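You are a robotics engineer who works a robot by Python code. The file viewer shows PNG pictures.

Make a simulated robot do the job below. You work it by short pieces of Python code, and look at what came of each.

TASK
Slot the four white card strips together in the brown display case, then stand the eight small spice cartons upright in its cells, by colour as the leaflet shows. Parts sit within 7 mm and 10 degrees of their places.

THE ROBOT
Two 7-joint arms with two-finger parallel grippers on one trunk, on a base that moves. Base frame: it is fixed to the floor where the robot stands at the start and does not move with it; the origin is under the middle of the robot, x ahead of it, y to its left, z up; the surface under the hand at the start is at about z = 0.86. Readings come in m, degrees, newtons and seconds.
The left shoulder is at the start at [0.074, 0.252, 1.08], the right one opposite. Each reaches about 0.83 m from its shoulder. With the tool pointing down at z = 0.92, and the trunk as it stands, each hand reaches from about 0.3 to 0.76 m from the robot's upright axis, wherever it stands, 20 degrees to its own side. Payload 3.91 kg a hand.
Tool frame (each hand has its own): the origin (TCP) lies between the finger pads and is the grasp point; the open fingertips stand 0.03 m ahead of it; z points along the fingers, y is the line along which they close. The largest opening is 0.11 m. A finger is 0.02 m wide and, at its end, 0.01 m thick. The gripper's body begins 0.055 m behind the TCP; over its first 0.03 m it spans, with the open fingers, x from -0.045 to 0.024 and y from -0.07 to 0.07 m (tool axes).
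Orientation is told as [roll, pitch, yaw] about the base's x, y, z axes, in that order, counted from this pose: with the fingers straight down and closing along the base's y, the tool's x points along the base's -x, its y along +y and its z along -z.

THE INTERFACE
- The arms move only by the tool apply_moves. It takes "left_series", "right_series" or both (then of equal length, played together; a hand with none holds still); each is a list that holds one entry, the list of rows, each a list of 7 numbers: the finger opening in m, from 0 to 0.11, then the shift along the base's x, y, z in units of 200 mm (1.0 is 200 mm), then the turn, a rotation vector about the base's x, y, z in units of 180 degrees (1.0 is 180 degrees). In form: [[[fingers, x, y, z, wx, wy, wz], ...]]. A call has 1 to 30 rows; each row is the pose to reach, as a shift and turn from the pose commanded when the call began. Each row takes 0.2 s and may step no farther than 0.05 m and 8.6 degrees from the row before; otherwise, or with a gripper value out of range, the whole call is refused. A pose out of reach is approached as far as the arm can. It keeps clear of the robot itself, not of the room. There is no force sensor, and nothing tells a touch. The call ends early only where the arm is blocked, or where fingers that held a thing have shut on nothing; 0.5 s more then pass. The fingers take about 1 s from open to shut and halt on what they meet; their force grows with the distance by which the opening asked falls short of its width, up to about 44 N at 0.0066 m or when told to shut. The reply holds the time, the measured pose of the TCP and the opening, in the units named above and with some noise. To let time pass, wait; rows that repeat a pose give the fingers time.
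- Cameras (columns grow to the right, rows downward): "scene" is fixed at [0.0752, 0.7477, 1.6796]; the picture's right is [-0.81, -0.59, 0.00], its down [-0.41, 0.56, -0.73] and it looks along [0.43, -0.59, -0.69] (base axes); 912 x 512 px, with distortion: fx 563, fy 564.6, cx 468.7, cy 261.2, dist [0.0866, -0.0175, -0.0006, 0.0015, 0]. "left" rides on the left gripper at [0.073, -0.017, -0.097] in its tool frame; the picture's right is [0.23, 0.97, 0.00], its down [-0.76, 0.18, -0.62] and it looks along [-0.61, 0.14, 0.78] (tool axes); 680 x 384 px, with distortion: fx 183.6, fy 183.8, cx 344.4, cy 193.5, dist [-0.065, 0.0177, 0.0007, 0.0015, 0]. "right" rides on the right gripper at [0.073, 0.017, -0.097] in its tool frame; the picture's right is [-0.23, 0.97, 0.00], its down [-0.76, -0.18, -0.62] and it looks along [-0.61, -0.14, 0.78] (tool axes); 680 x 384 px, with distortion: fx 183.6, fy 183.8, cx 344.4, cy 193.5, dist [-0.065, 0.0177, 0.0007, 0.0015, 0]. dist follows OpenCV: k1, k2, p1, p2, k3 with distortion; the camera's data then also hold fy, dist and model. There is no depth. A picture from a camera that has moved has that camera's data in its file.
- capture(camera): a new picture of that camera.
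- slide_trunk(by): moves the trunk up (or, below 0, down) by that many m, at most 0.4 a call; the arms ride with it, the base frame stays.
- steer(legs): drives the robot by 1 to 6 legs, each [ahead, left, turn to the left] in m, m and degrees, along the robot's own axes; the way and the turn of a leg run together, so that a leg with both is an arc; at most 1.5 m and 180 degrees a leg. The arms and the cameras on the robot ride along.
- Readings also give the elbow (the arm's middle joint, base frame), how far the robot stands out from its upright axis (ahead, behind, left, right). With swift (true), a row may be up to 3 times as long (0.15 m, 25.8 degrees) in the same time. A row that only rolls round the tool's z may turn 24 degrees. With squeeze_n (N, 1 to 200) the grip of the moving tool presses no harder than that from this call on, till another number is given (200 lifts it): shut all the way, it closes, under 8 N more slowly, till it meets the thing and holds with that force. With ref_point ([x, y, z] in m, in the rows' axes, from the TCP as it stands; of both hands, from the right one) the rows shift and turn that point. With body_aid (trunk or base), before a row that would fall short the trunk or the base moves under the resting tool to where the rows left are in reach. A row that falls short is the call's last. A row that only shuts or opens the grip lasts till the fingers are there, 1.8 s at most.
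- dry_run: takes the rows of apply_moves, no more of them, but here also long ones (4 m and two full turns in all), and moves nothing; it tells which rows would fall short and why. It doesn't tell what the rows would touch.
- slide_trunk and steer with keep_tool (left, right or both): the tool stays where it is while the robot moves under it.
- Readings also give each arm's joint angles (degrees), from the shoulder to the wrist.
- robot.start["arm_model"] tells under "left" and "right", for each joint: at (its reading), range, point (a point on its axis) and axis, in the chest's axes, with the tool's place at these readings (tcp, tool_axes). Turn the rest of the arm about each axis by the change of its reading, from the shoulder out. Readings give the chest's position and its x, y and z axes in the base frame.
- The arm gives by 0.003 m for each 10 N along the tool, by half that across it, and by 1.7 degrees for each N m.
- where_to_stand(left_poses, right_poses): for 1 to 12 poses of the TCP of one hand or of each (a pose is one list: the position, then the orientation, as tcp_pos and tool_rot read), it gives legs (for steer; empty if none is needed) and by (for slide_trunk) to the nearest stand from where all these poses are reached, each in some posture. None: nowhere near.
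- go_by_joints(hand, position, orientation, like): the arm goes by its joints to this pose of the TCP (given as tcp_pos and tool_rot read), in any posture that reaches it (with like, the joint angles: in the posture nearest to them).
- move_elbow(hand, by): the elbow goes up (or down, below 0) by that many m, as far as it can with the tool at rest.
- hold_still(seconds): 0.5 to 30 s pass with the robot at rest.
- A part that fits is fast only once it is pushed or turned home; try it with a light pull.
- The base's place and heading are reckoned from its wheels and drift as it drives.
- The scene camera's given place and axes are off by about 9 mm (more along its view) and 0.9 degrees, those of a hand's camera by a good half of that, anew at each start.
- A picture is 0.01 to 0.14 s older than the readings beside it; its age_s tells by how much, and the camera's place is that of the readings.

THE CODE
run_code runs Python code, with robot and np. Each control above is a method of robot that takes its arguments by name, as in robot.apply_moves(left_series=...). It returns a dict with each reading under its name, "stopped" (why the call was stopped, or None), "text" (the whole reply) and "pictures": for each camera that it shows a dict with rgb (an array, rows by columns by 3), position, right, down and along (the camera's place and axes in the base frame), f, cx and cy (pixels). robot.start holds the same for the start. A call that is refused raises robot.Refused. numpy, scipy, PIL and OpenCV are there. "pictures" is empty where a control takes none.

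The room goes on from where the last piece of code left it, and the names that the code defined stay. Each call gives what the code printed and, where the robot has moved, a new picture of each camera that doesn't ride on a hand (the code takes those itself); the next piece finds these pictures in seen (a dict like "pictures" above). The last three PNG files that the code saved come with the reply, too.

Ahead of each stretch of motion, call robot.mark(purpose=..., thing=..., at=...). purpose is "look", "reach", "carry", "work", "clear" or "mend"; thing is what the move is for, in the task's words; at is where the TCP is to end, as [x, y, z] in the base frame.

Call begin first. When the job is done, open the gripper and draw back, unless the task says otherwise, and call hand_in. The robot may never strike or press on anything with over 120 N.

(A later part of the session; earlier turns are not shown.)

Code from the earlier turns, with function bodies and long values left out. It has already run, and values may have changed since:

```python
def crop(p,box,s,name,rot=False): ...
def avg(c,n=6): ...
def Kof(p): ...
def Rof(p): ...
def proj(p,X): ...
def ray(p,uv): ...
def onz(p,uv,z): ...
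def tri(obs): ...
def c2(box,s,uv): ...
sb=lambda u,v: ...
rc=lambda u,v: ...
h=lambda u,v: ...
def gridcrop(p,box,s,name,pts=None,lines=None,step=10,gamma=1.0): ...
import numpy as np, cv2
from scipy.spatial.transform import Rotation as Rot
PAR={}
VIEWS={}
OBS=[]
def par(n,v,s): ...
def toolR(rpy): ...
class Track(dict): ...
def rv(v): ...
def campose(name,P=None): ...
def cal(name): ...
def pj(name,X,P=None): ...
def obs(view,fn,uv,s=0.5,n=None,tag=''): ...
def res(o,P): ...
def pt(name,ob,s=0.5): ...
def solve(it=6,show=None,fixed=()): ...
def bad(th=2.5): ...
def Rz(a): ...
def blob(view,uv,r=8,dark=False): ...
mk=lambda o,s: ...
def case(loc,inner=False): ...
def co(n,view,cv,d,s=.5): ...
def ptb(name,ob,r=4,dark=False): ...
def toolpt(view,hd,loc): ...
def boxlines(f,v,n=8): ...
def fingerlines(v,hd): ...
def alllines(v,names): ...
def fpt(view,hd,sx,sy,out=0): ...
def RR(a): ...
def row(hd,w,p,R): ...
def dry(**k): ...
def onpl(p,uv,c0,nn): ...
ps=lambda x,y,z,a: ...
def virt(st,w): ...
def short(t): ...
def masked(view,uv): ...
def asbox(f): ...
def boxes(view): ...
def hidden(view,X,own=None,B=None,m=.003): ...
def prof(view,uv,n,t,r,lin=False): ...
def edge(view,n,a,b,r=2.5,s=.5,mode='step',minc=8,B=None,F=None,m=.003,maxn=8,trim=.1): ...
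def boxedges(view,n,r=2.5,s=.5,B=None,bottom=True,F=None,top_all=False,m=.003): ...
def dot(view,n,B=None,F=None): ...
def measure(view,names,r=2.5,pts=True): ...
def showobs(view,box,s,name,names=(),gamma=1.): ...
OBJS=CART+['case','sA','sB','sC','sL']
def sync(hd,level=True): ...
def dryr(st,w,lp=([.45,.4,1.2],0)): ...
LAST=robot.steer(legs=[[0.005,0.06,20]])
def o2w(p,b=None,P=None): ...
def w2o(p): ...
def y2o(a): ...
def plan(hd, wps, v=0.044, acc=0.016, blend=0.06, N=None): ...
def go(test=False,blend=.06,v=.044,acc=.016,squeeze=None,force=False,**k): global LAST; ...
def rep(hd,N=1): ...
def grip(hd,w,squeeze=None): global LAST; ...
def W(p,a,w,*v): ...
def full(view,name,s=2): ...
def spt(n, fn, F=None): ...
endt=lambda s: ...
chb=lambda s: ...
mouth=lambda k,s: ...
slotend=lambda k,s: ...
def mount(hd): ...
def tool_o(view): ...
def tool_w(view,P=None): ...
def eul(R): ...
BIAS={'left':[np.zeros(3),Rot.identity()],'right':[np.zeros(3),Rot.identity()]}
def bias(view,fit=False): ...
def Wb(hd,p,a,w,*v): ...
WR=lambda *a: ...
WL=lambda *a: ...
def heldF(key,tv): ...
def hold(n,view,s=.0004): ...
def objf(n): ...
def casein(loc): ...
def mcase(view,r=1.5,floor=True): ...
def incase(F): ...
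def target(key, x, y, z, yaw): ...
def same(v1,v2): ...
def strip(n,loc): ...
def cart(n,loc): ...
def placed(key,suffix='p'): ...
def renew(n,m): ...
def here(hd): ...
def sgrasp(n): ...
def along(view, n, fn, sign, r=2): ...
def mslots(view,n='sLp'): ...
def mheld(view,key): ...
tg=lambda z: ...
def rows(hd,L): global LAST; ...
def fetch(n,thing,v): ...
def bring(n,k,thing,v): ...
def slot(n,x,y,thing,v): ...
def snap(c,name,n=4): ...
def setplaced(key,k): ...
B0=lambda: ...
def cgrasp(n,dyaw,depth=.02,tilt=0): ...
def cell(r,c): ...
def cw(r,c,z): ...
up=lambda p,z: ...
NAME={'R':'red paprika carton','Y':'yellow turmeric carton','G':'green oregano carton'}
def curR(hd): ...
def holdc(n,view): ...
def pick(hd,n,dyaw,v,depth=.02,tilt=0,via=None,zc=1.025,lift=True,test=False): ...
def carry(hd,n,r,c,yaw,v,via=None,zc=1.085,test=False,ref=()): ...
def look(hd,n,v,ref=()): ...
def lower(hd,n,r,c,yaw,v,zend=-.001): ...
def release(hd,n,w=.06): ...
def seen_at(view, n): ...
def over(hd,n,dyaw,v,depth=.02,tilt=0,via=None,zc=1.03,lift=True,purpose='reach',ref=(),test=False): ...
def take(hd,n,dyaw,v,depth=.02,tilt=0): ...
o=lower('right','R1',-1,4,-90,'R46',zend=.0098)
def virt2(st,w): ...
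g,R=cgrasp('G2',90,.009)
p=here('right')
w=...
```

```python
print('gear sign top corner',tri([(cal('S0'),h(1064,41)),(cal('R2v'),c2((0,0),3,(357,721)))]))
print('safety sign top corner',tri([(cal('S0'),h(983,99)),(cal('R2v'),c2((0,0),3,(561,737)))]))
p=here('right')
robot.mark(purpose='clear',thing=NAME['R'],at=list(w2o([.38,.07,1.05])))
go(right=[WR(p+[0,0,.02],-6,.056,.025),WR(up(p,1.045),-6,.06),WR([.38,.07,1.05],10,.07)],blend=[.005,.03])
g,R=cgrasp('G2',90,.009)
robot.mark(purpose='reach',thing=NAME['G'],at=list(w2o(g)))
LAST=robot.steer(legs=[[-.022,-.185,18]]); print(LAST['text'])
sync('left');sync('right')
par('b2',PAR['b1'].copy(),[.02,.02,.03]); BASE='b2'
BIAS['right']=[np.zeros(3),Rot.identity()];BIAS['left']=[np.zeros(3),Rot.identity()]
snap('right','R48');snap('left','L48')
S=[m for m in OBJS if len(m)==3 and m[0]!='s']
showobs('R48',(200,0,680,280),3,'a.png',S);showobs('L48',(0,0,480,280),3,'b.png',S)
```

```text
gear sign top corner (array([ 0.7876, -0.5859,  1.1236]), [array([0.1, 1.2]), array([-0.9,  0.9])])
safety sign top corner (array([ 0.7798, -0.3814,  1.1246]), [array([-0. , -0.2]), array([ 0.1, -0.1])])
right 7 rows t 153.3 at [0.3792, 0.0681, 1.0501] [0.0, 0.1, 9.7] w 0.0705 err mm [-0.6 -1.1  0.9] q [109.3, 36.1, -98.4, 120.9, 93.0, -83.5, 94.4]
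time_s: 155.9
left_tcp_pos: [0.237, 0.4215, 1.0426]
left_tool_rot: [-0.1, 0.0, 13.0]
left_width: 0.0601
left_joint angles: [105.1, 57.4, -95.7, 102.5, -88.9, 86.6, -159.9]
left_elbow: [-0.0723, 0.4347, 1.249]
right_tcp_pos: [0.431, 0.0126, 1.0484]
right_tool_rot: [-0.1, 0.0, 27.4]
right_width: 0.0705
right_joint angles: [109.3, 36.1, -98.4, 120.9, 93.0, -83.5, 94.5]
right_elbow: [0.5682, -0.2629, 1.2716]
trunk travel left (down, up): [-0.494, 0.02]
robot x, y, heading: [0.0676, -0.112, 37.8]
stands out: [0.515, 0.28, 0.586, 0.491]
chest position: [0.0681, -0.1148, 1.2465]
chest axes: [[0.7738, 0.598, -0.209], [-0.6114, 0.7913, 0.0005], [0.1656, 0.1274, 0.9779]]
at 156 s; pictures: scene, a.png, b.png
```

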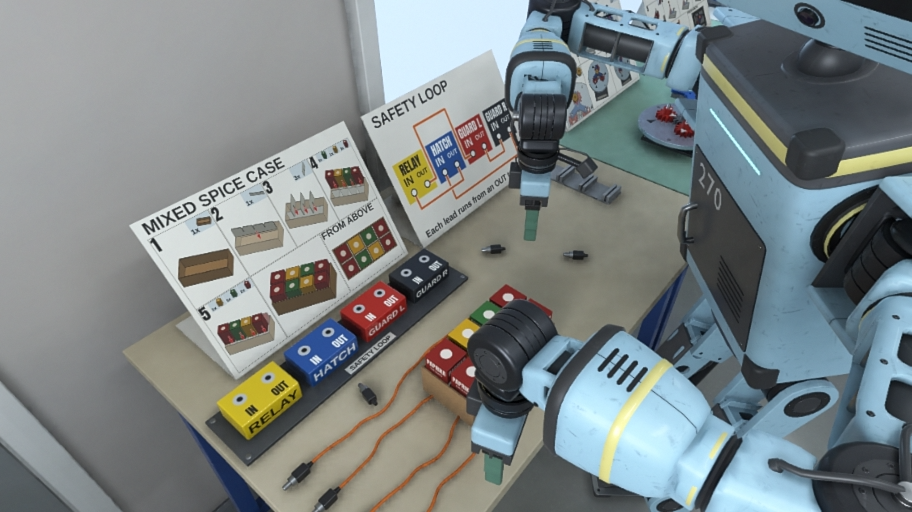

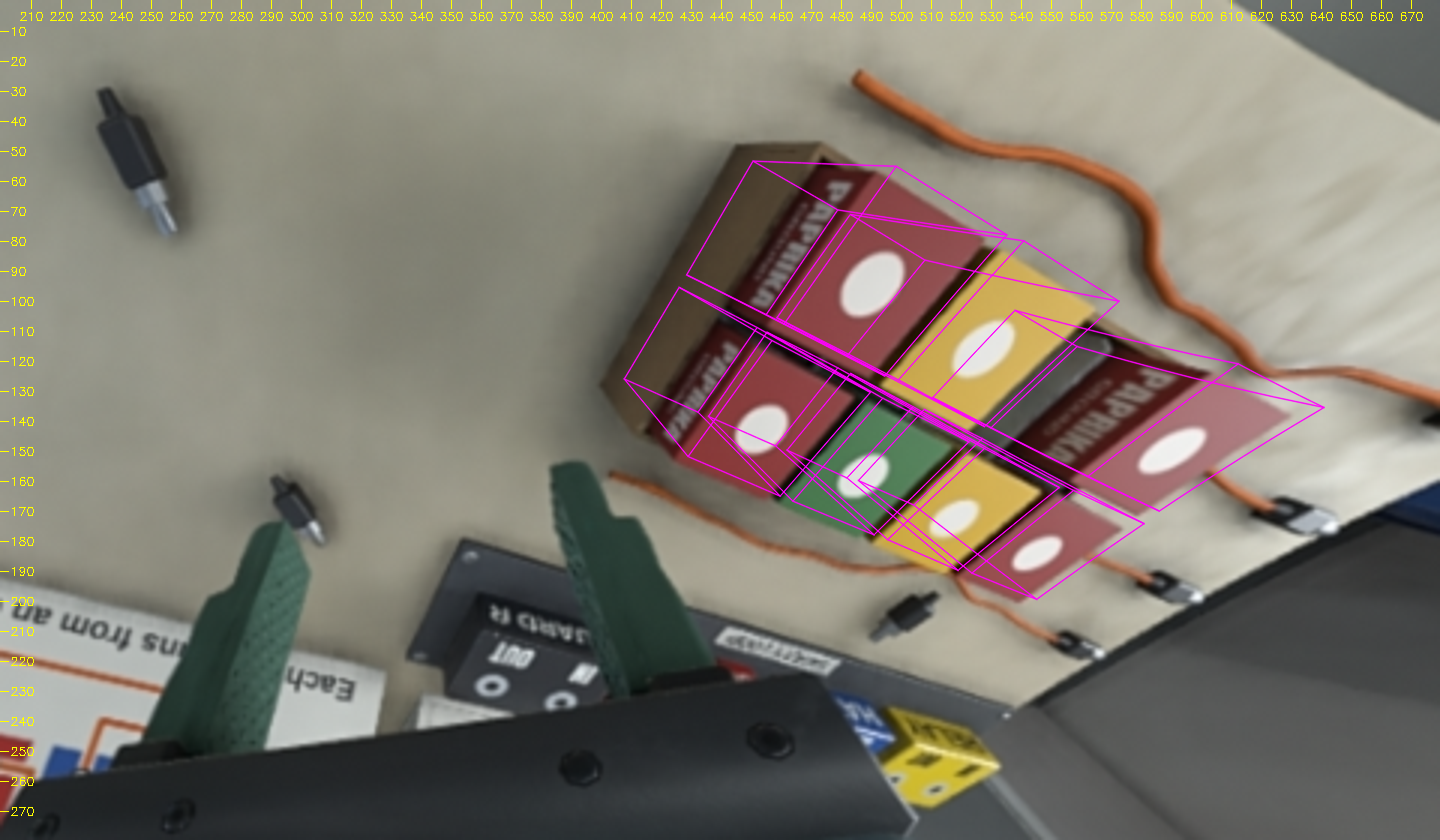

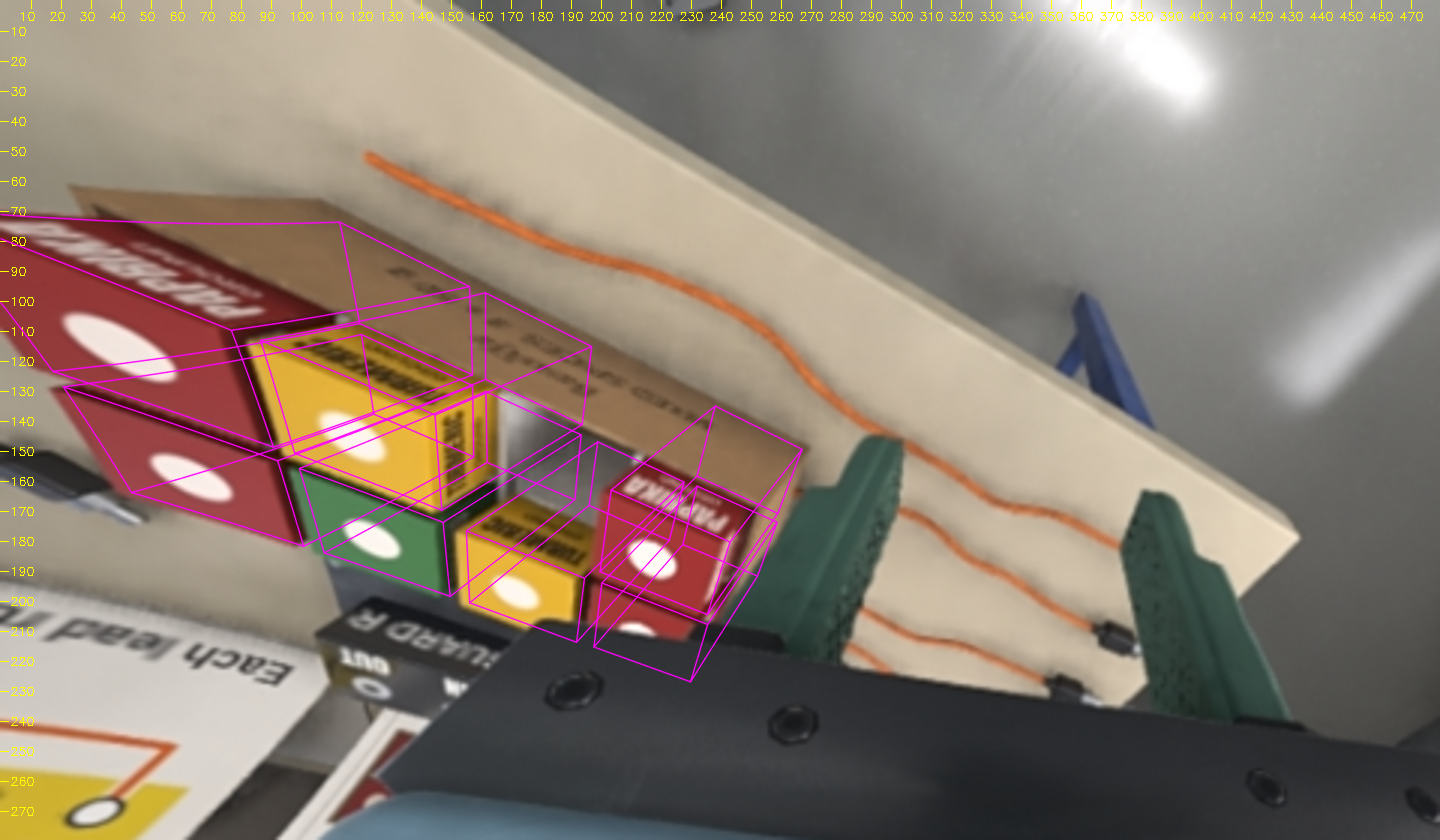

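```python
Rq=mk((200,0),3);Lq=mk((0,0),3)
for v,n,uv in [('R48','R1p',Rq(873,285)),('R48','R2p',Rq(762,430)),('R48','Y2p',Rq(984,349)),('R48','G1p',Rq(862,477)),('R48','R3p',Rq(1171,451)),('R48','R4p',Rq(1037,553)),('L48','Y2p',Lq(352,437)),('L48','G1p',Lq(373,539)),('L48','R3p',Lq(652,559)),('L48','Y3p',Lq(516,592))]:
    obs(v,cart(n,(0,0,1)),uv,1,tag='init')
solve(2,['b2'])
for v in('R48','L48','R47'): mcase(v,2); measure(v,S,2)
solve(2,['b2','v_R48','v_L48']); bias('R48',True)
g,R=cgrasp('G2',90,.009); p=here('right')
path=[WR([.52,-.25,1.04],62,.07),WR([.58,-.465,1.02],R,.07),WR([.70,-.462,1.01],R,.07,.035),WR(g+[0,0,.028],R,.07,.025)]
go(right=path,blend=[.1,.07,.04],test=True)
pl=plan('right',path,blend=[.1,.07,.04])
for w_,q,r_ in pl: print(np.round(o2w(q),3),round(r_.as_euler('xyz',degrees=True)[2]))
```

```text
cost/n 0.33 5640
b2 [-0.0021  0.0021  0.0102] +- [0.0016 0.0024 0.006 ]
R48 case [0, 2, 0, 0, 0, 0, 0, 2, 8, 0, 0, 0]
R48 {'Y3p': 113, 'Y2p': 121, 'R1p': 125, 'R2p': 116, 'R3p': 122, 'R4p': 112, 'G1p': 113, 'pts': 2}
L48 case [9, 10, 8, 0, 0, 0, 0, 0, 0, 0, 0, 0]
L48 {'Y3p': 6, 'Y2p': 119, 'R1p': 108, 'R2p': 115, 'R3p': 5, 'R4p': 0, 'G1p': 113, 'pts': 0}
R47 case [9, 10, 8, 0, 0, 0, 0, 0, 0, 0, 0, 0]
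R47 {'Y3p': 110, 'Y2p': 10, 'R1p': 120, 'R2p': 106, 'R3p': 119, 'R4p': 116, 'G1p': 2, 'pts': 0}
cost/n 0.33 6013
b2 [-0.0026  0.002   0.0102] +- [0.0007 0.0009 0.0016]
v_R48 [-0.0001  0.0002 -0.0003 -0.0002  0.0002  0.0004] +- [0.0006 0.0005 0.0004 0.0012 0.001  0.0011]
v_L48 [ 0.0001  0.0001  0.     -0.0004 -0.0001 -0.0007] +- [0.0006 0.0005 0.0005 0.0013 0.0012 0.0012]
bias right [ 0.2 -1.4  1.2] [0.13 0.09 0.1 ]
20 every row is in reach
[0.431 0.011 1.048] 28
[ 0.439 -0.012  1.047] 31
[ 0.452 -0.049  1.046] 36
[ 0.466 -0.09   1.044] 41
[ 0.48  -0.131  1.043] 46
[ 0.494 -0.172  1.041] 52
[ 0.507 -0.213  1.04 ] 57
[ 0.52  -0.255  1.037] 62
[ 0.533 -0.296  1.034] 67
[ 0.545 -0.338  1.031] 72
[ 0.556 -0.379  1.027] 76
[ 0.57  -0.42   1.023] 81
[ 0.595 -0.45   1.018] 86
[ 0.627 -0.462  1.015] 86
[ 0.661 -0.462  1.012] 86
[ 0.694 -0.46   1.009] 86
[ 0.718 -0.458  1.006] 86
[ 0.743 -0.456  1.002] 86
[ 0.765 -0.453  0.998] 86
[ 0.773 -0.452  0.997] 86
at 156 s; pictures: scene
```

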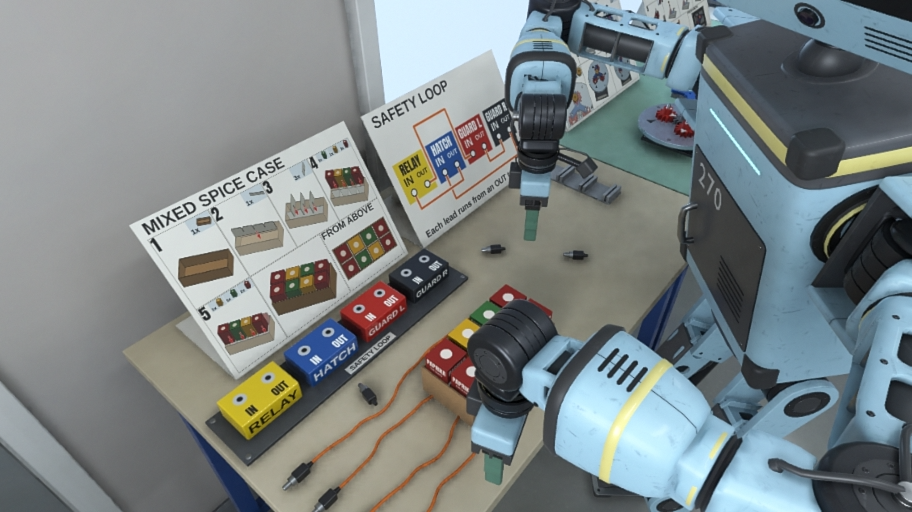

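```python
robot.mark(purpose='reach',thing=NAME['G'],at=list(w2o(g)))
go(right=path,blend=[.1,.07,.04])
snap('right','R49');snap('scene','S49'); print(seen_at('R49','G2')); showobs('R49',(0,0,680,384),2,'a.png',['G2']); gridcrop(VIEWS['S49'],(420,0,700,200),4,'b.png')
```

```text
right 20 rows t 160.4 at [0.7709, -0.4642, 0.9988] [0.2, 0.0, 86.4] w 0.0705 err mm [-0.3 -1.8  1.9] q [105.9, 87.2, -104.1, 69.0, 93.9, -80.6, -67.1]
114.7207
at 160 s; pictures: scene, a.png, b.png
```

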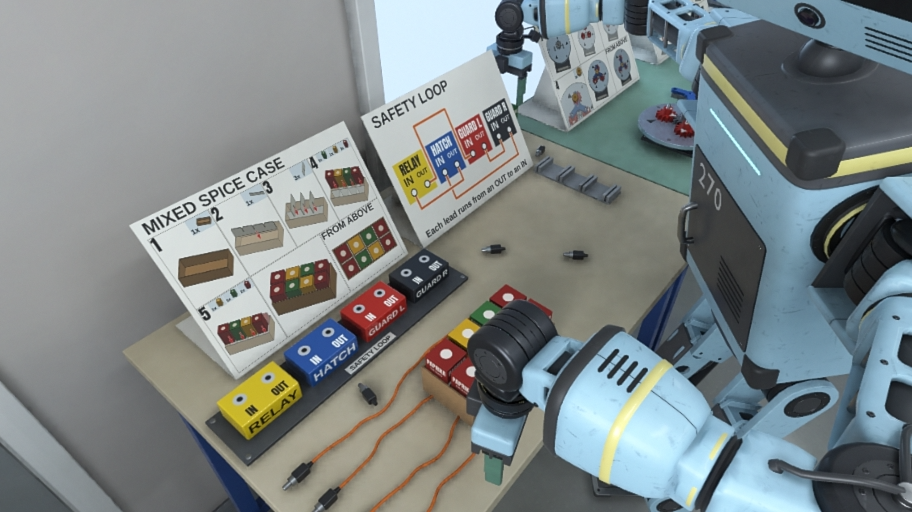

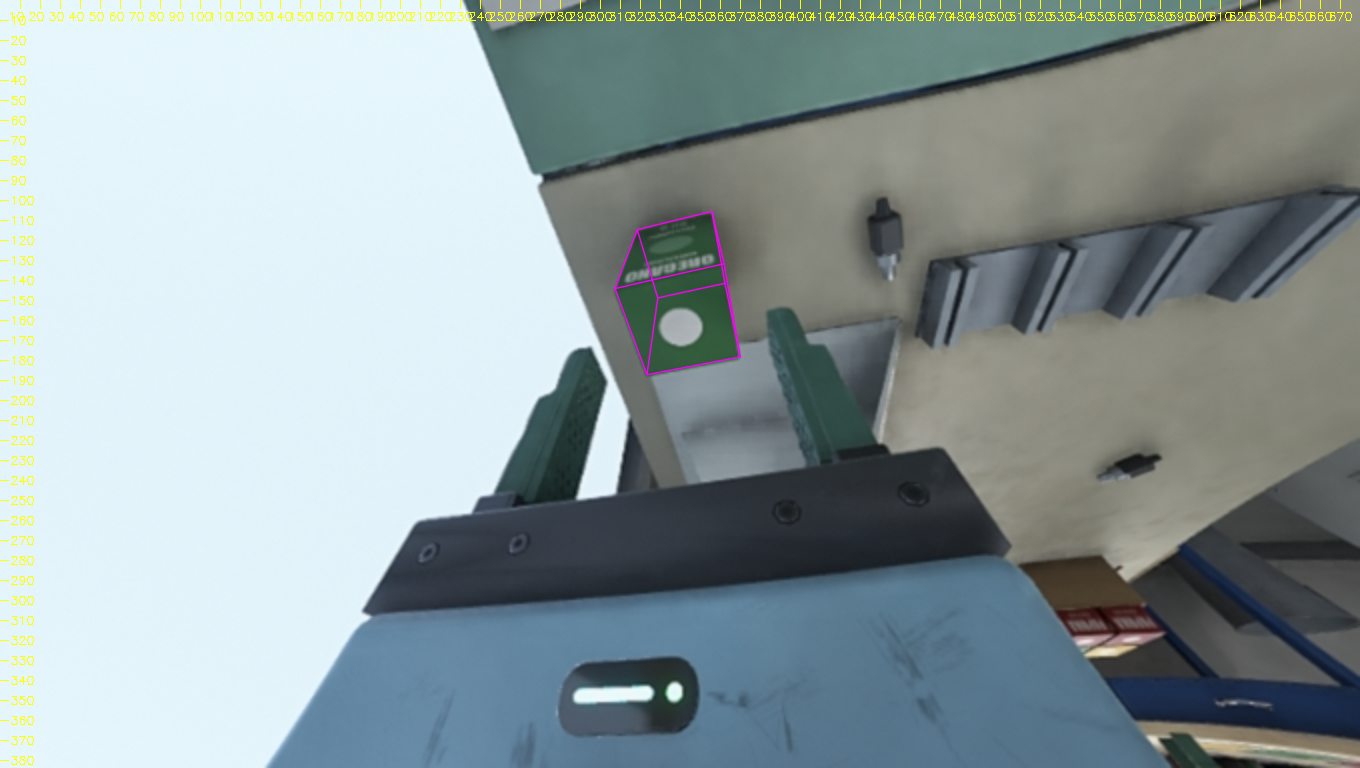

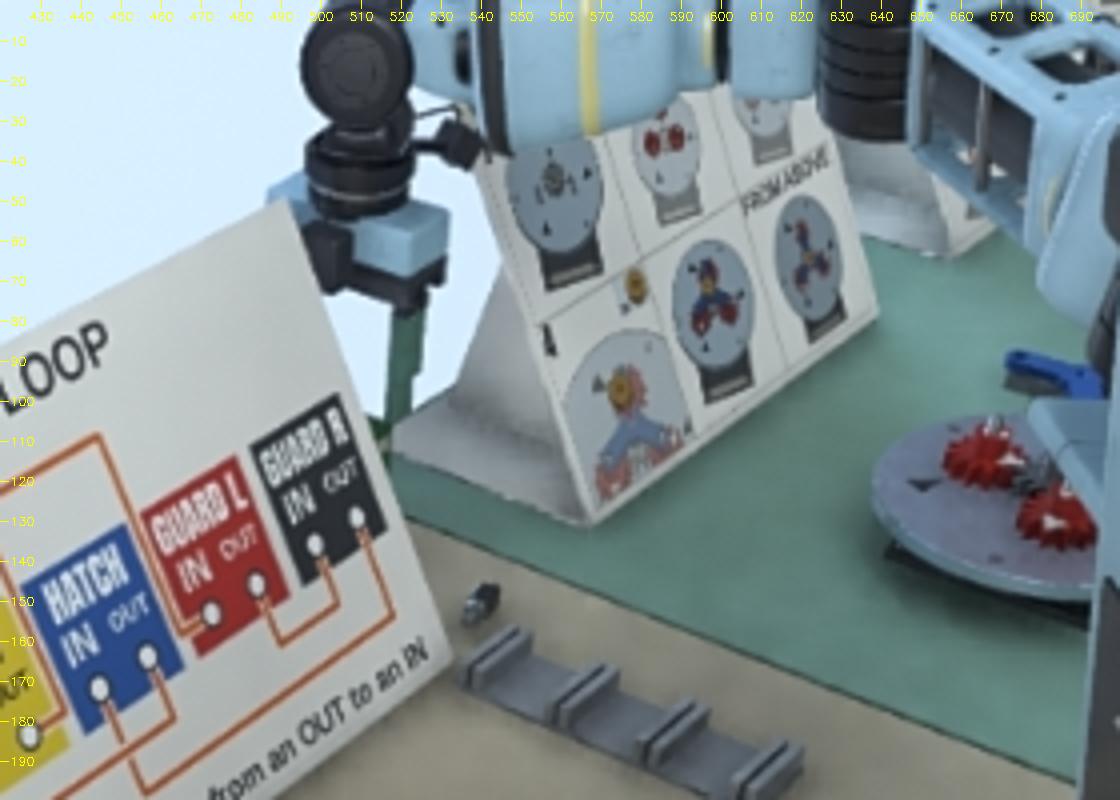

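```python
measure('R49',['G2'],2.5,pts=False); solve(2,['G2','b2']); bias('R49',True)
take('right','G2',90,'R50',depth=.009); solve(1,['h_G2'])
BIAS['right']=[np.array([.0002,-.001,.0012]),Rot.identity()]
g=here('right'); R=curR('right'); ph,Rh=target('h_G2',*cell(-1,2),.10,0)
robot.mark(purpose='carry',thing=NAME['G'],at=list(w2o(ph-[0,0,.09])))
go(right=[WR(up(g,1.015),R,0,.022),WR([.69,-.462,1.035],R,0,.035),WR([.58,-.465,1.045],R,0),WR([.5,-.17,1.08],Rh,0),WR([.42,.08,1.1],Rh,0),WR(ph+[0,0,.024],Rh,0),WR(ph,Rh,0,.022)],blend=[.02,.04,.06,.1,.08,.02])
look('right','G2','51'); print(cell(-1,2))
```

```text
R49 {'G2': 141}
cost/n 0.32 6056
G2 [ 0.7736 -0.4539 -3.1561] +- [0.0007 0.0005 0.2898]
b2 [-0.0027  0.0021  0.0097] +- [0.0006 0.0008 0.0012]
bias right [ 0.2 -1.3  1.4] [0.04 0.28 0.12]
right 3 rows t 161.3 at [0.7711, -0.4632, 0.9695] [0.3, 0.1, 86.4] w 0.0636 err mm [-0.5 -1.   0.8] q [102.2, 86.0, -105.7, 67.8, 96.0, -75.8, -67.5]
dot contrast 102.15625
right 1 rows t 162.7 at [0.771, -0.4633, 0.9697] [0.2, 0.0, 86.4] w 0.0468 err mm [-0.6 -1.1  1. ] q [102.2, 86.1, -105.7, 67.9, 96.0, -75.8, -67.5]
h_G2 [ 0.0006 -0.0003  0.0203] [ 0.1254 -0.0567  0.0001]
R50 h_G2 33
cost/n 0.32 6093
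h_G2 [-0.0002 -0.      0.021   0.0008 -0.0012 -0.0021] +- [0.0004 0.0002 0.001  0.0033 0.0037 0.0045]
right 27 rows t 168.6 at [0.3559, 0.2508, 1.0738] [0.2, 0.2, 83.7] w 0.0467 err mm [-0.7 -0.3  0.4] q [109.3, -7.9, -95.8, 67.6, 99.3, -86.6, 28.8]
R51 case [0, 2, 0, 0, 0, 0, 0, 0, 0, 0, 0]
R51 {'Y3p': 7, 'Y2p': 124, 'R1p': 113, 'R2p': 114, 'R3p': 0, 'R4p': 0, 'G1p': 110, 'sAp': 4, 'sBp': 0, 'sCp': 0, 'sLq': 0, 'pts': 14}
R51 h_G2 34
L51 case [9, 11, 8, 0, 0, 0, 0, 0, 0, 0, 0, 0]
L51 {'Y3p': 0, 'Y2p': 9, 'R1p': 108, 'R2p': 110, 'R3p': 5, 'R4p': 0, 'G1p': 0, 'sAp': 0, 'sBp': 0, 'sCp': 3, 'sLq': 0}
L51 h_G2 26
cost/n 0.33 6332
h_G2 [-0.0002  0.0001  0.0209 -0.0007 -0.0029 -0.0014] +- [0.0003 0.0001 0.0009 0.0027 0.0028 0.0041]
case [ 0.376   0.2263 -5.9816] +- [0.0004 0.0003 0.059 ]
v_R51 [-0.0002  0.0008  0.0002 -0.001   0.0003 -0.0008] +- [0.0004 0.0004 0.0003 0.001  0.0009 0.0009]
bottom centre in case mm [-27.5  26.7  99.3] angles [-0.05  0.14  0.37]
bias right [ 0.1 -1.   0.4] [-0.13  0.06  0.41]
(-0.0272, 0.0267)
at 169 s; pictures: scene, a.png, b.png
```

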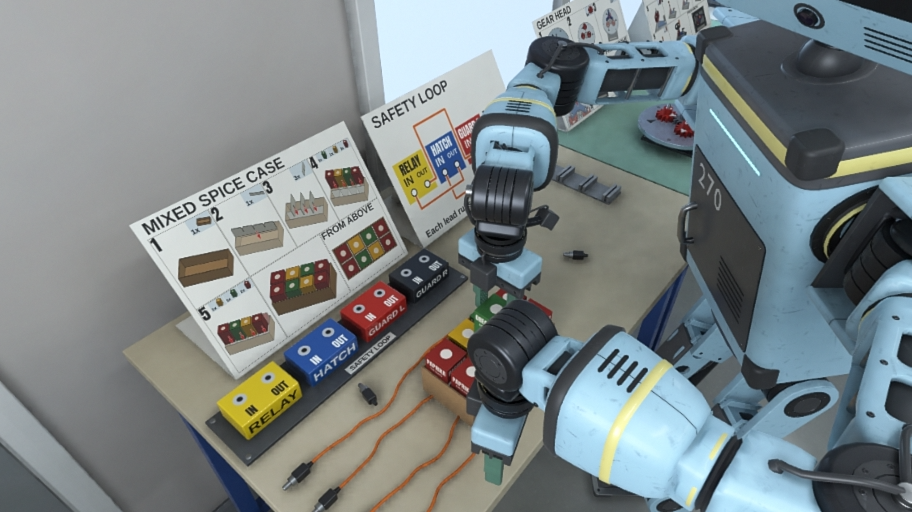

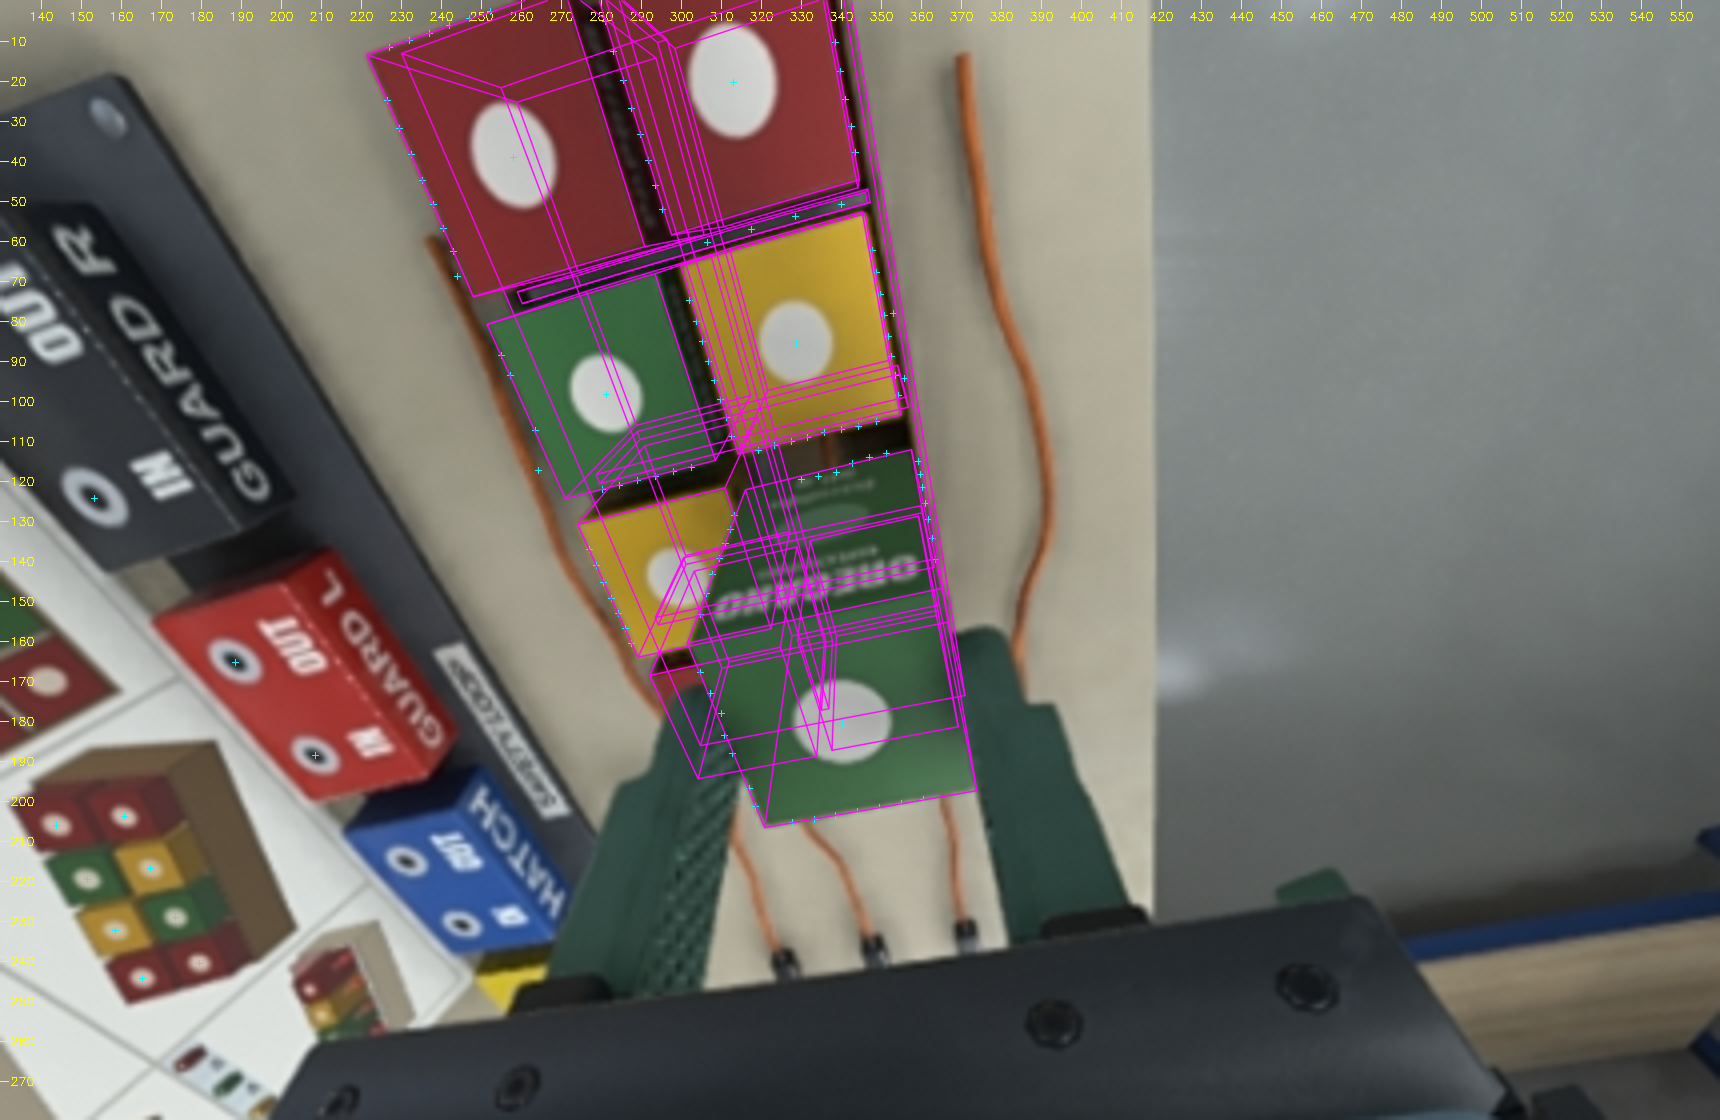

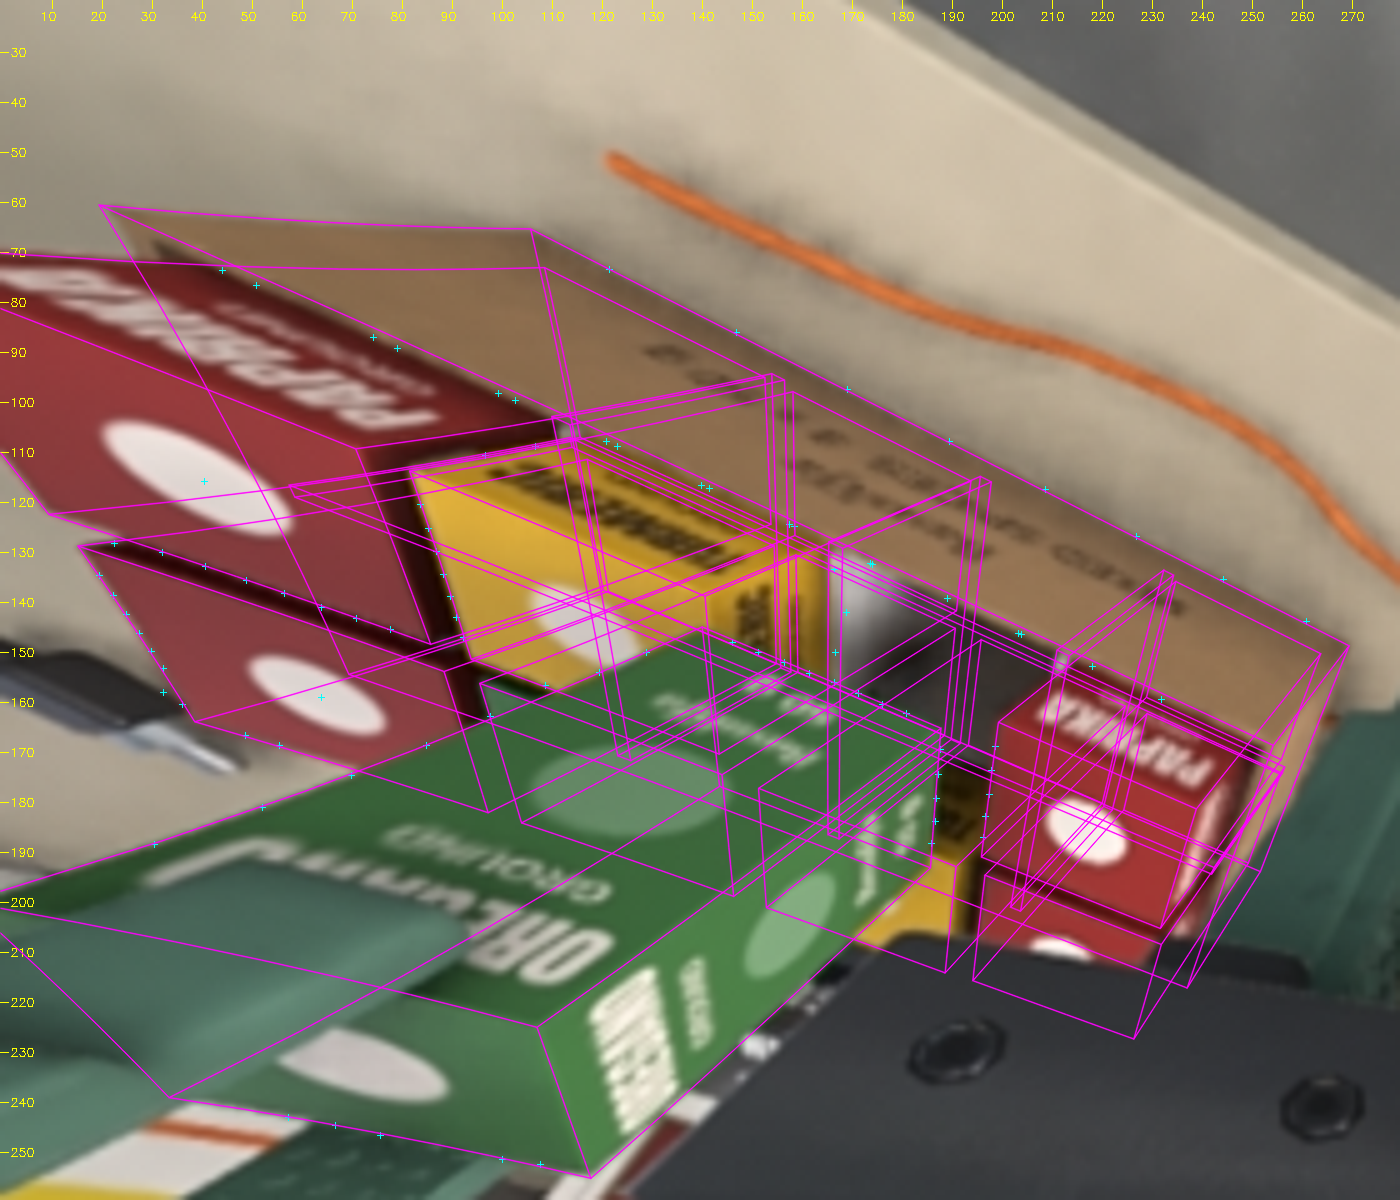

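```python
o=lower('right','G2',-1,2,0,'R52',zend=.0098); assert o[2]<.0125
release('right','G2',.056)
p=here('right')
robot.mark(purpose='clear',thing=NAME['G'],at=list(w2o([.39,.09,1.12])))
go(right=[WR(p+[0,0,.02],84,.056,.025),WR(up(p,1.06),84,.08),WR([.39,.09,1.12],55,.11)],blend=[.005,.04])
snap('right','R53');snap('left','L53');snap('scene','S53')
S=[m for m in OBJS if len(m)==3 and m[0]!='s']
for v in('R53','L53'): mcase(v,2); measure(v,S,2.5)
solve(2,['case'])
cells=dict(R4p=(1,1),Y3p=(1,2),G1p=(1,3),R2p=(1,4),R3p=(-1,1),G2p=(-1,2),Y2p=(-1,3),R1p=(-1,4)); cs=PAR['case']
for n,(r,c) in cells.items():
    o=(np.r_[PAR[n][:2]-cs[:2],0]@Rz(cs[2]))[:2]-[.0275*r,(2.5-c)*.055]
    ob=[(cal(q['view']),q['uv'][0]) for q in OBS if q['tag']=='d_'+n and q['view'] in('R53','L53','R51','L48','R48')]
    print(n,(r,c),'off mm',np.round(o*1e3,1),'yaw',round((PAR[n][2]-cs[2]+45)%90-45,1),'lid z',round(tri(ob)[0][2],4) if len(ob)>1 else None)
for n in ['sLq','sAp','sCp','sBp']: print(n,end=' '); incase(objf(n))
crop(VIEWS['R53'],(200,0,600,280),4,'a.png');crop(VIEWS['L53'],(0,30,300,260),5,'b.png')
```

```text
bottom centre in case mm [-27.5  26.7  99.3] angles [-0.05  0.14  0.37]
right 9 rows t 170.7 at [0.3572, 0.25, 0.9849] [0.1, 0.1, 83.2] w 0.0467 err mm [ 0.5 -1.   1. ] q [101.0, -8.7, -101.4, 66.2, 93.8, -79.5, 29.2]
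lag [ 0.0006 -0.0007  0.0008]
bottom centre in case mm [-26.8  26.1  10.6] angles [-0.01  0.13 -0.14]
right 1 rows t 171.3 at [0.3572, 0.2499, 0.9849] [0.1, 0.1, 83.2] w 0.0558 err mm [ 0.5 -1.1  1. ] q [101.0, -8.7, -101.4, 66.2, 93.8, -79.5, 29.2]
right 9 rows t 173.5 at [0.393, 0.0826, 1.1213] [0.2, 0.0, 54.1] w 0.109 err mm [-0.3 -2.5  1.7] q [117.0, 21.9, -94.3, 109.2, 103.4, -86.5, 70.0]
R53 case [0, 7, 0, 0, 0, 0, 0, 11, 8, 0, 0, 0]
R53 {'Y3p': 3, 'Y2p': 5, 'R1p': 110, 'R2p': 109, 'R3p': 0, 'R4p': 2, 'G1p': 104, 'G2p': 0, 'pts': 3}
L53 case [7, 11, 8, 0, 0, 0, 0, 0, 0, 0, 0, 0]
L53 {'Y3p': 4, 'Y2p': 117, 'R1p': 108, 'R2p': 116, 'R3p': 5, 'R4p': 0, 'G1p': 113, 'G2p': 106, 'pts': 0}
cost/n 0.33 6508
case [ 0.376   0.2263 -5.9751] +- [0.0004 0.0003 0.0588]
R4p (1, 1) off mm [-0.8  0.1] yaw 0.5 lid z None
Y3p (1, 2) off mm [0.4 0. ] yaw -0.0 lid z None
G1p (1, 3) off mm [ 0.5 -0.6] yaw -0.0 lid z 0.9537
R2p (1, 4) off mm [0.5 0.5] yaw -0.8 lid z 0.9536
R3p (-1, 1) off mm [ 0.3 -1.7] yaw 0.2 lid z None
G2p (-1, 2) off mm [ 0.2 -1.1] yaw -0.1 lid z None
Y2p (-1, 3) off mm [ 1.  -0.7] yaw -0.1 lid z 0.9536
R1p (-1, 4) off mm [1.1 0. ] yaw 0.3 lid z 0.9536
sLq bottom centre in case mm [ 0.6 -1.   0. ] angles [0.   0.07 0.05]
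sAp bottom centre in case mm [  0.4 -55.6   0. ] angles [  0.    -0.04 -90.05]
sCp bottom centre in case mm [-0.3 -0.5  0. ] angles [ -0.     0.08 -90.03]
sBp bottom centre in case mm [ 0.2 54.   0. ] angles [  0.     0.03 -90.41]
at 173 s; pictures: scene, c.png, a.png, b.png
```

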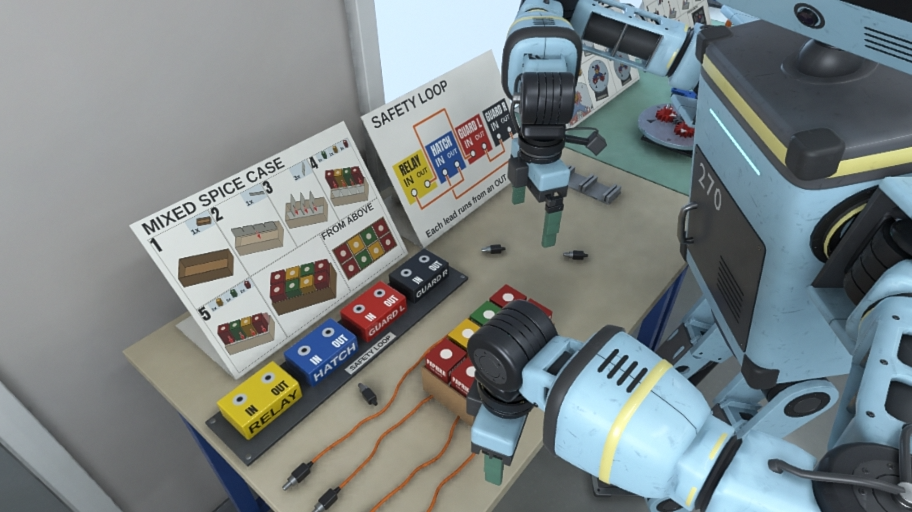

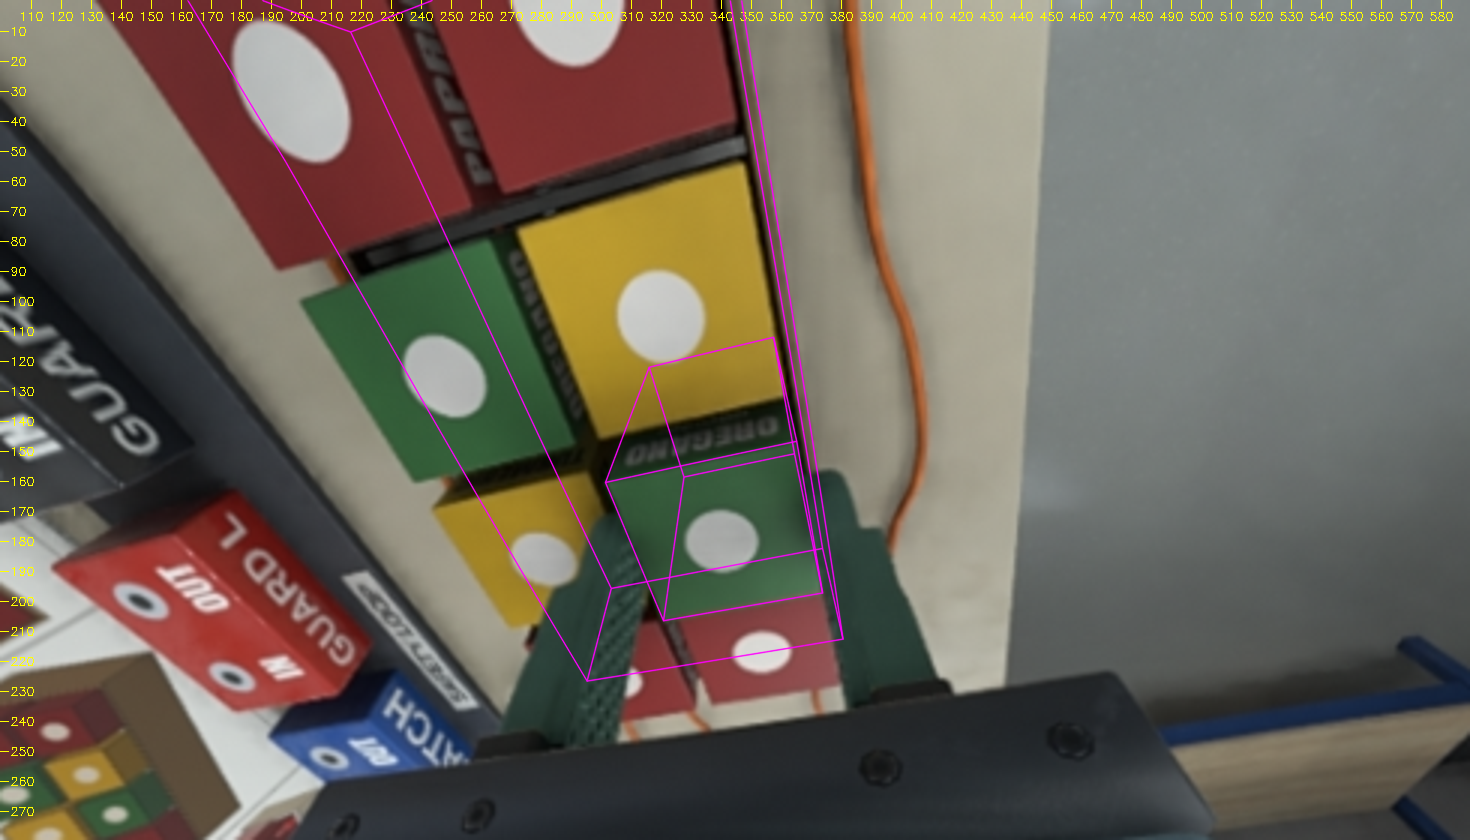

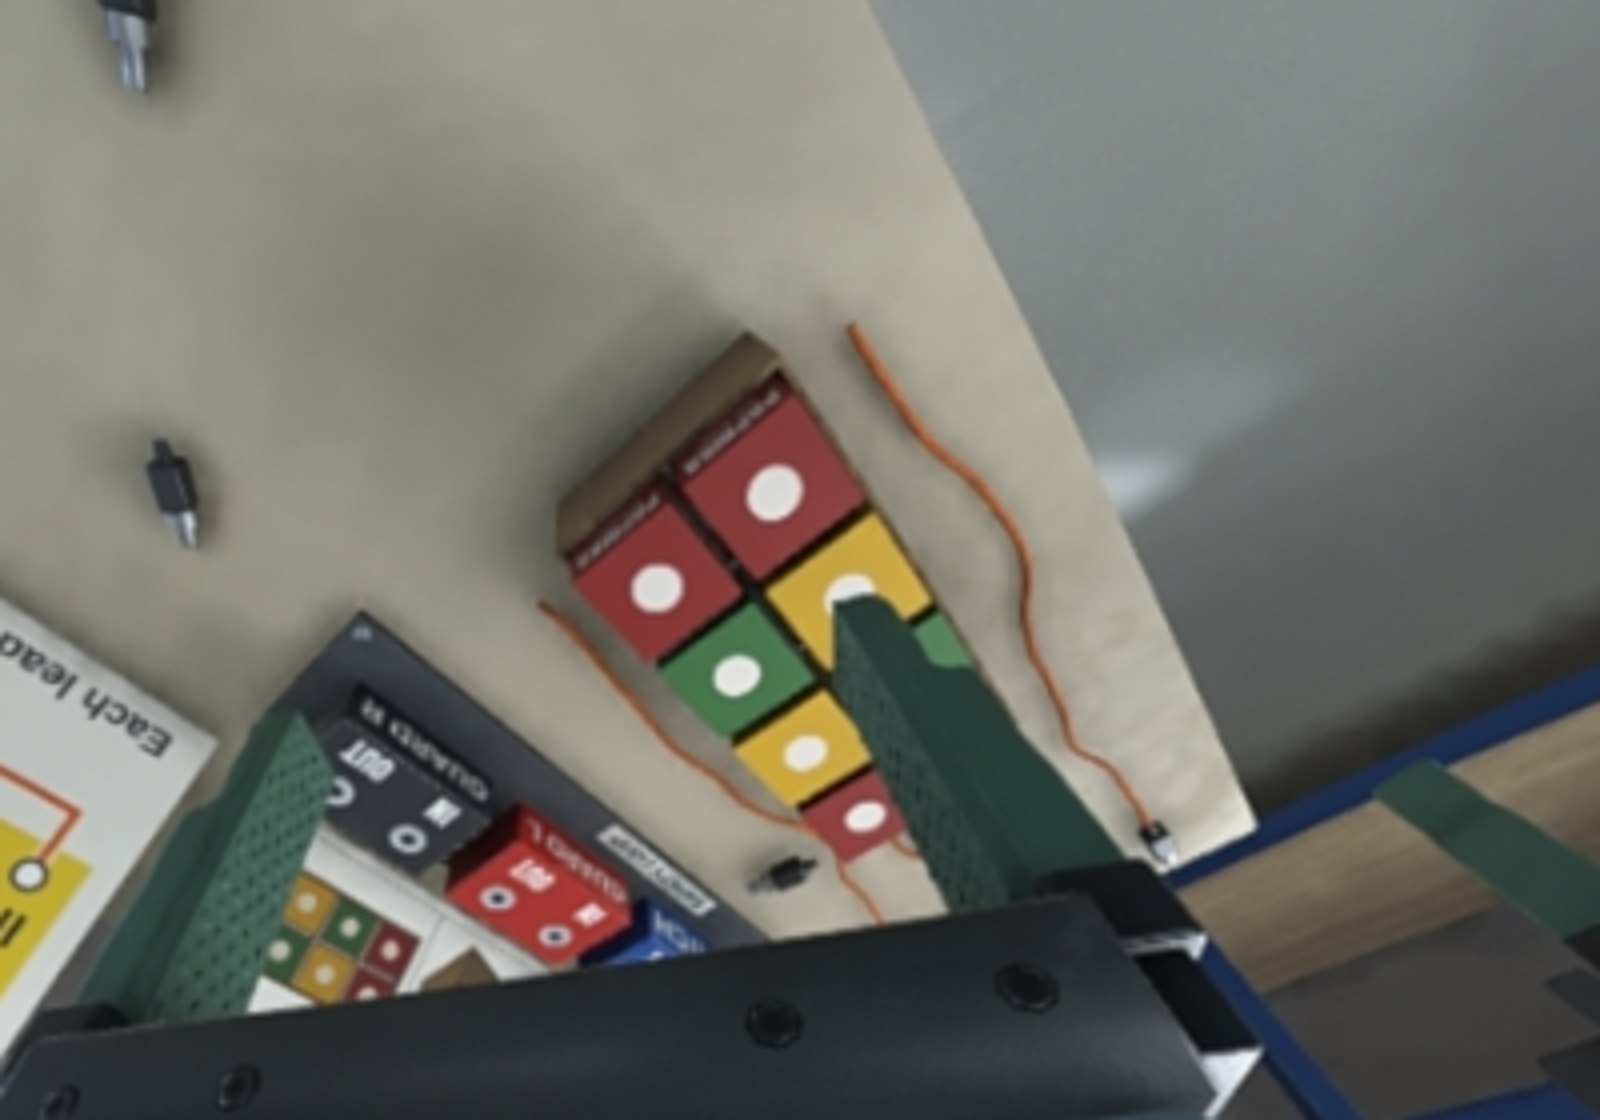

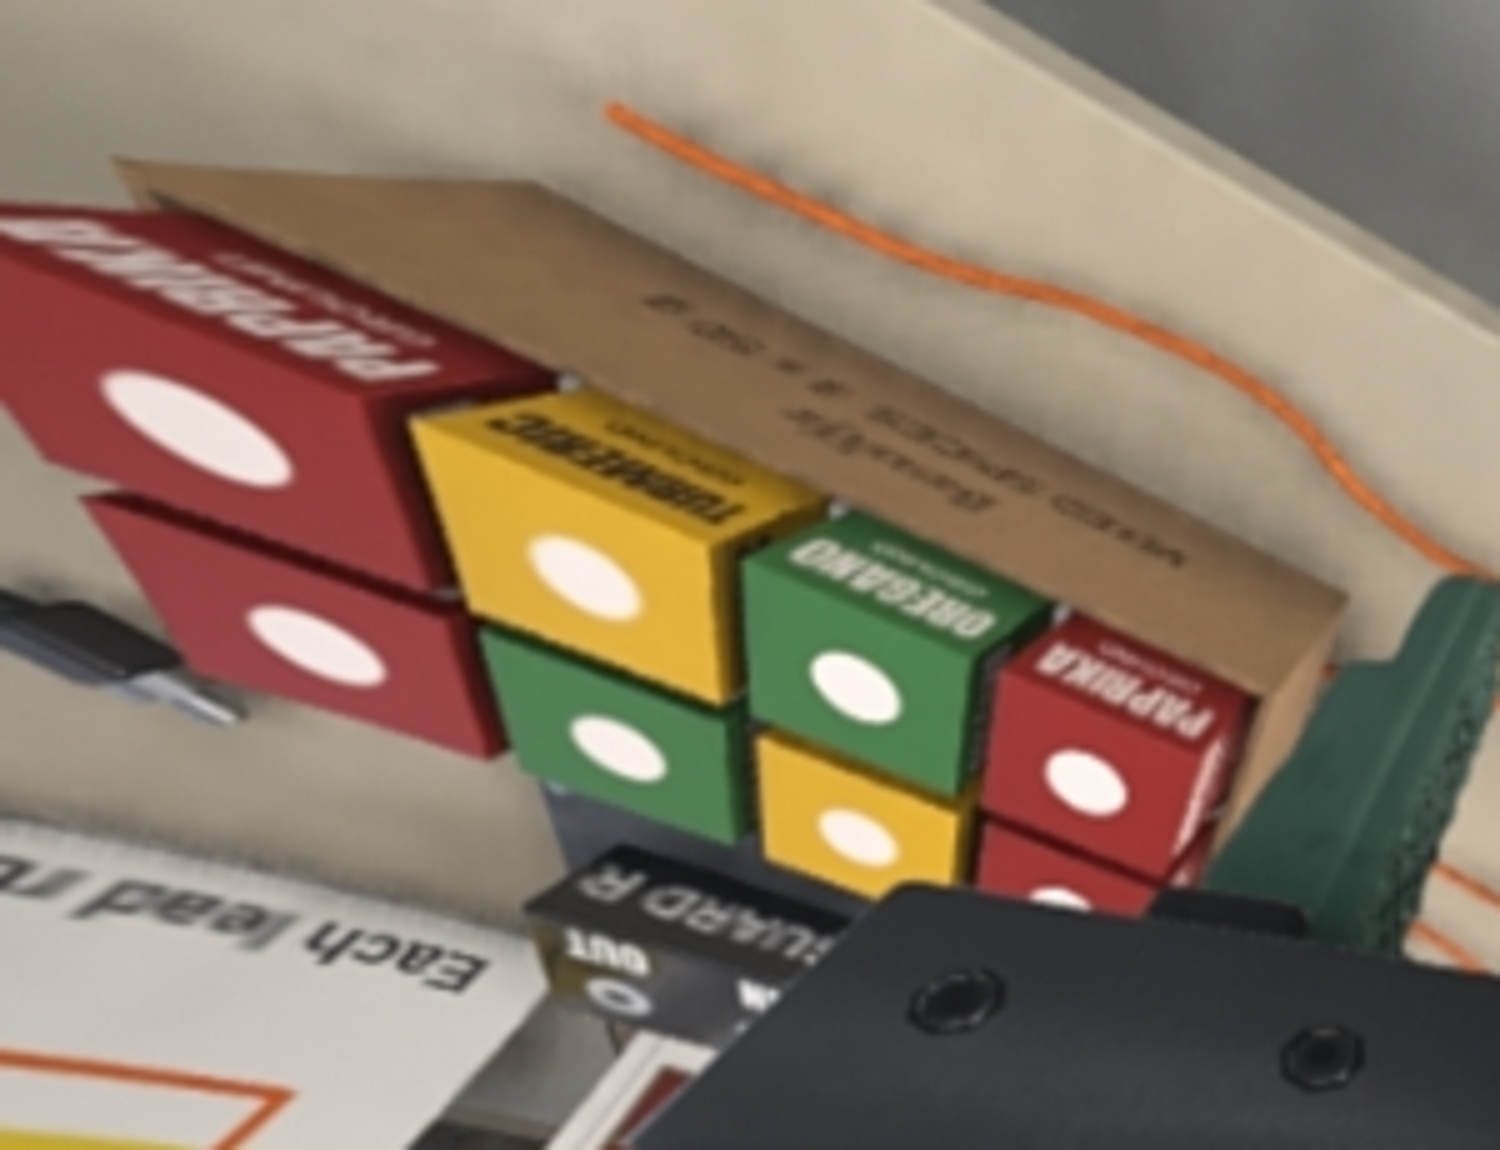

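Request:
hand_in()

```text
Handed in.
```

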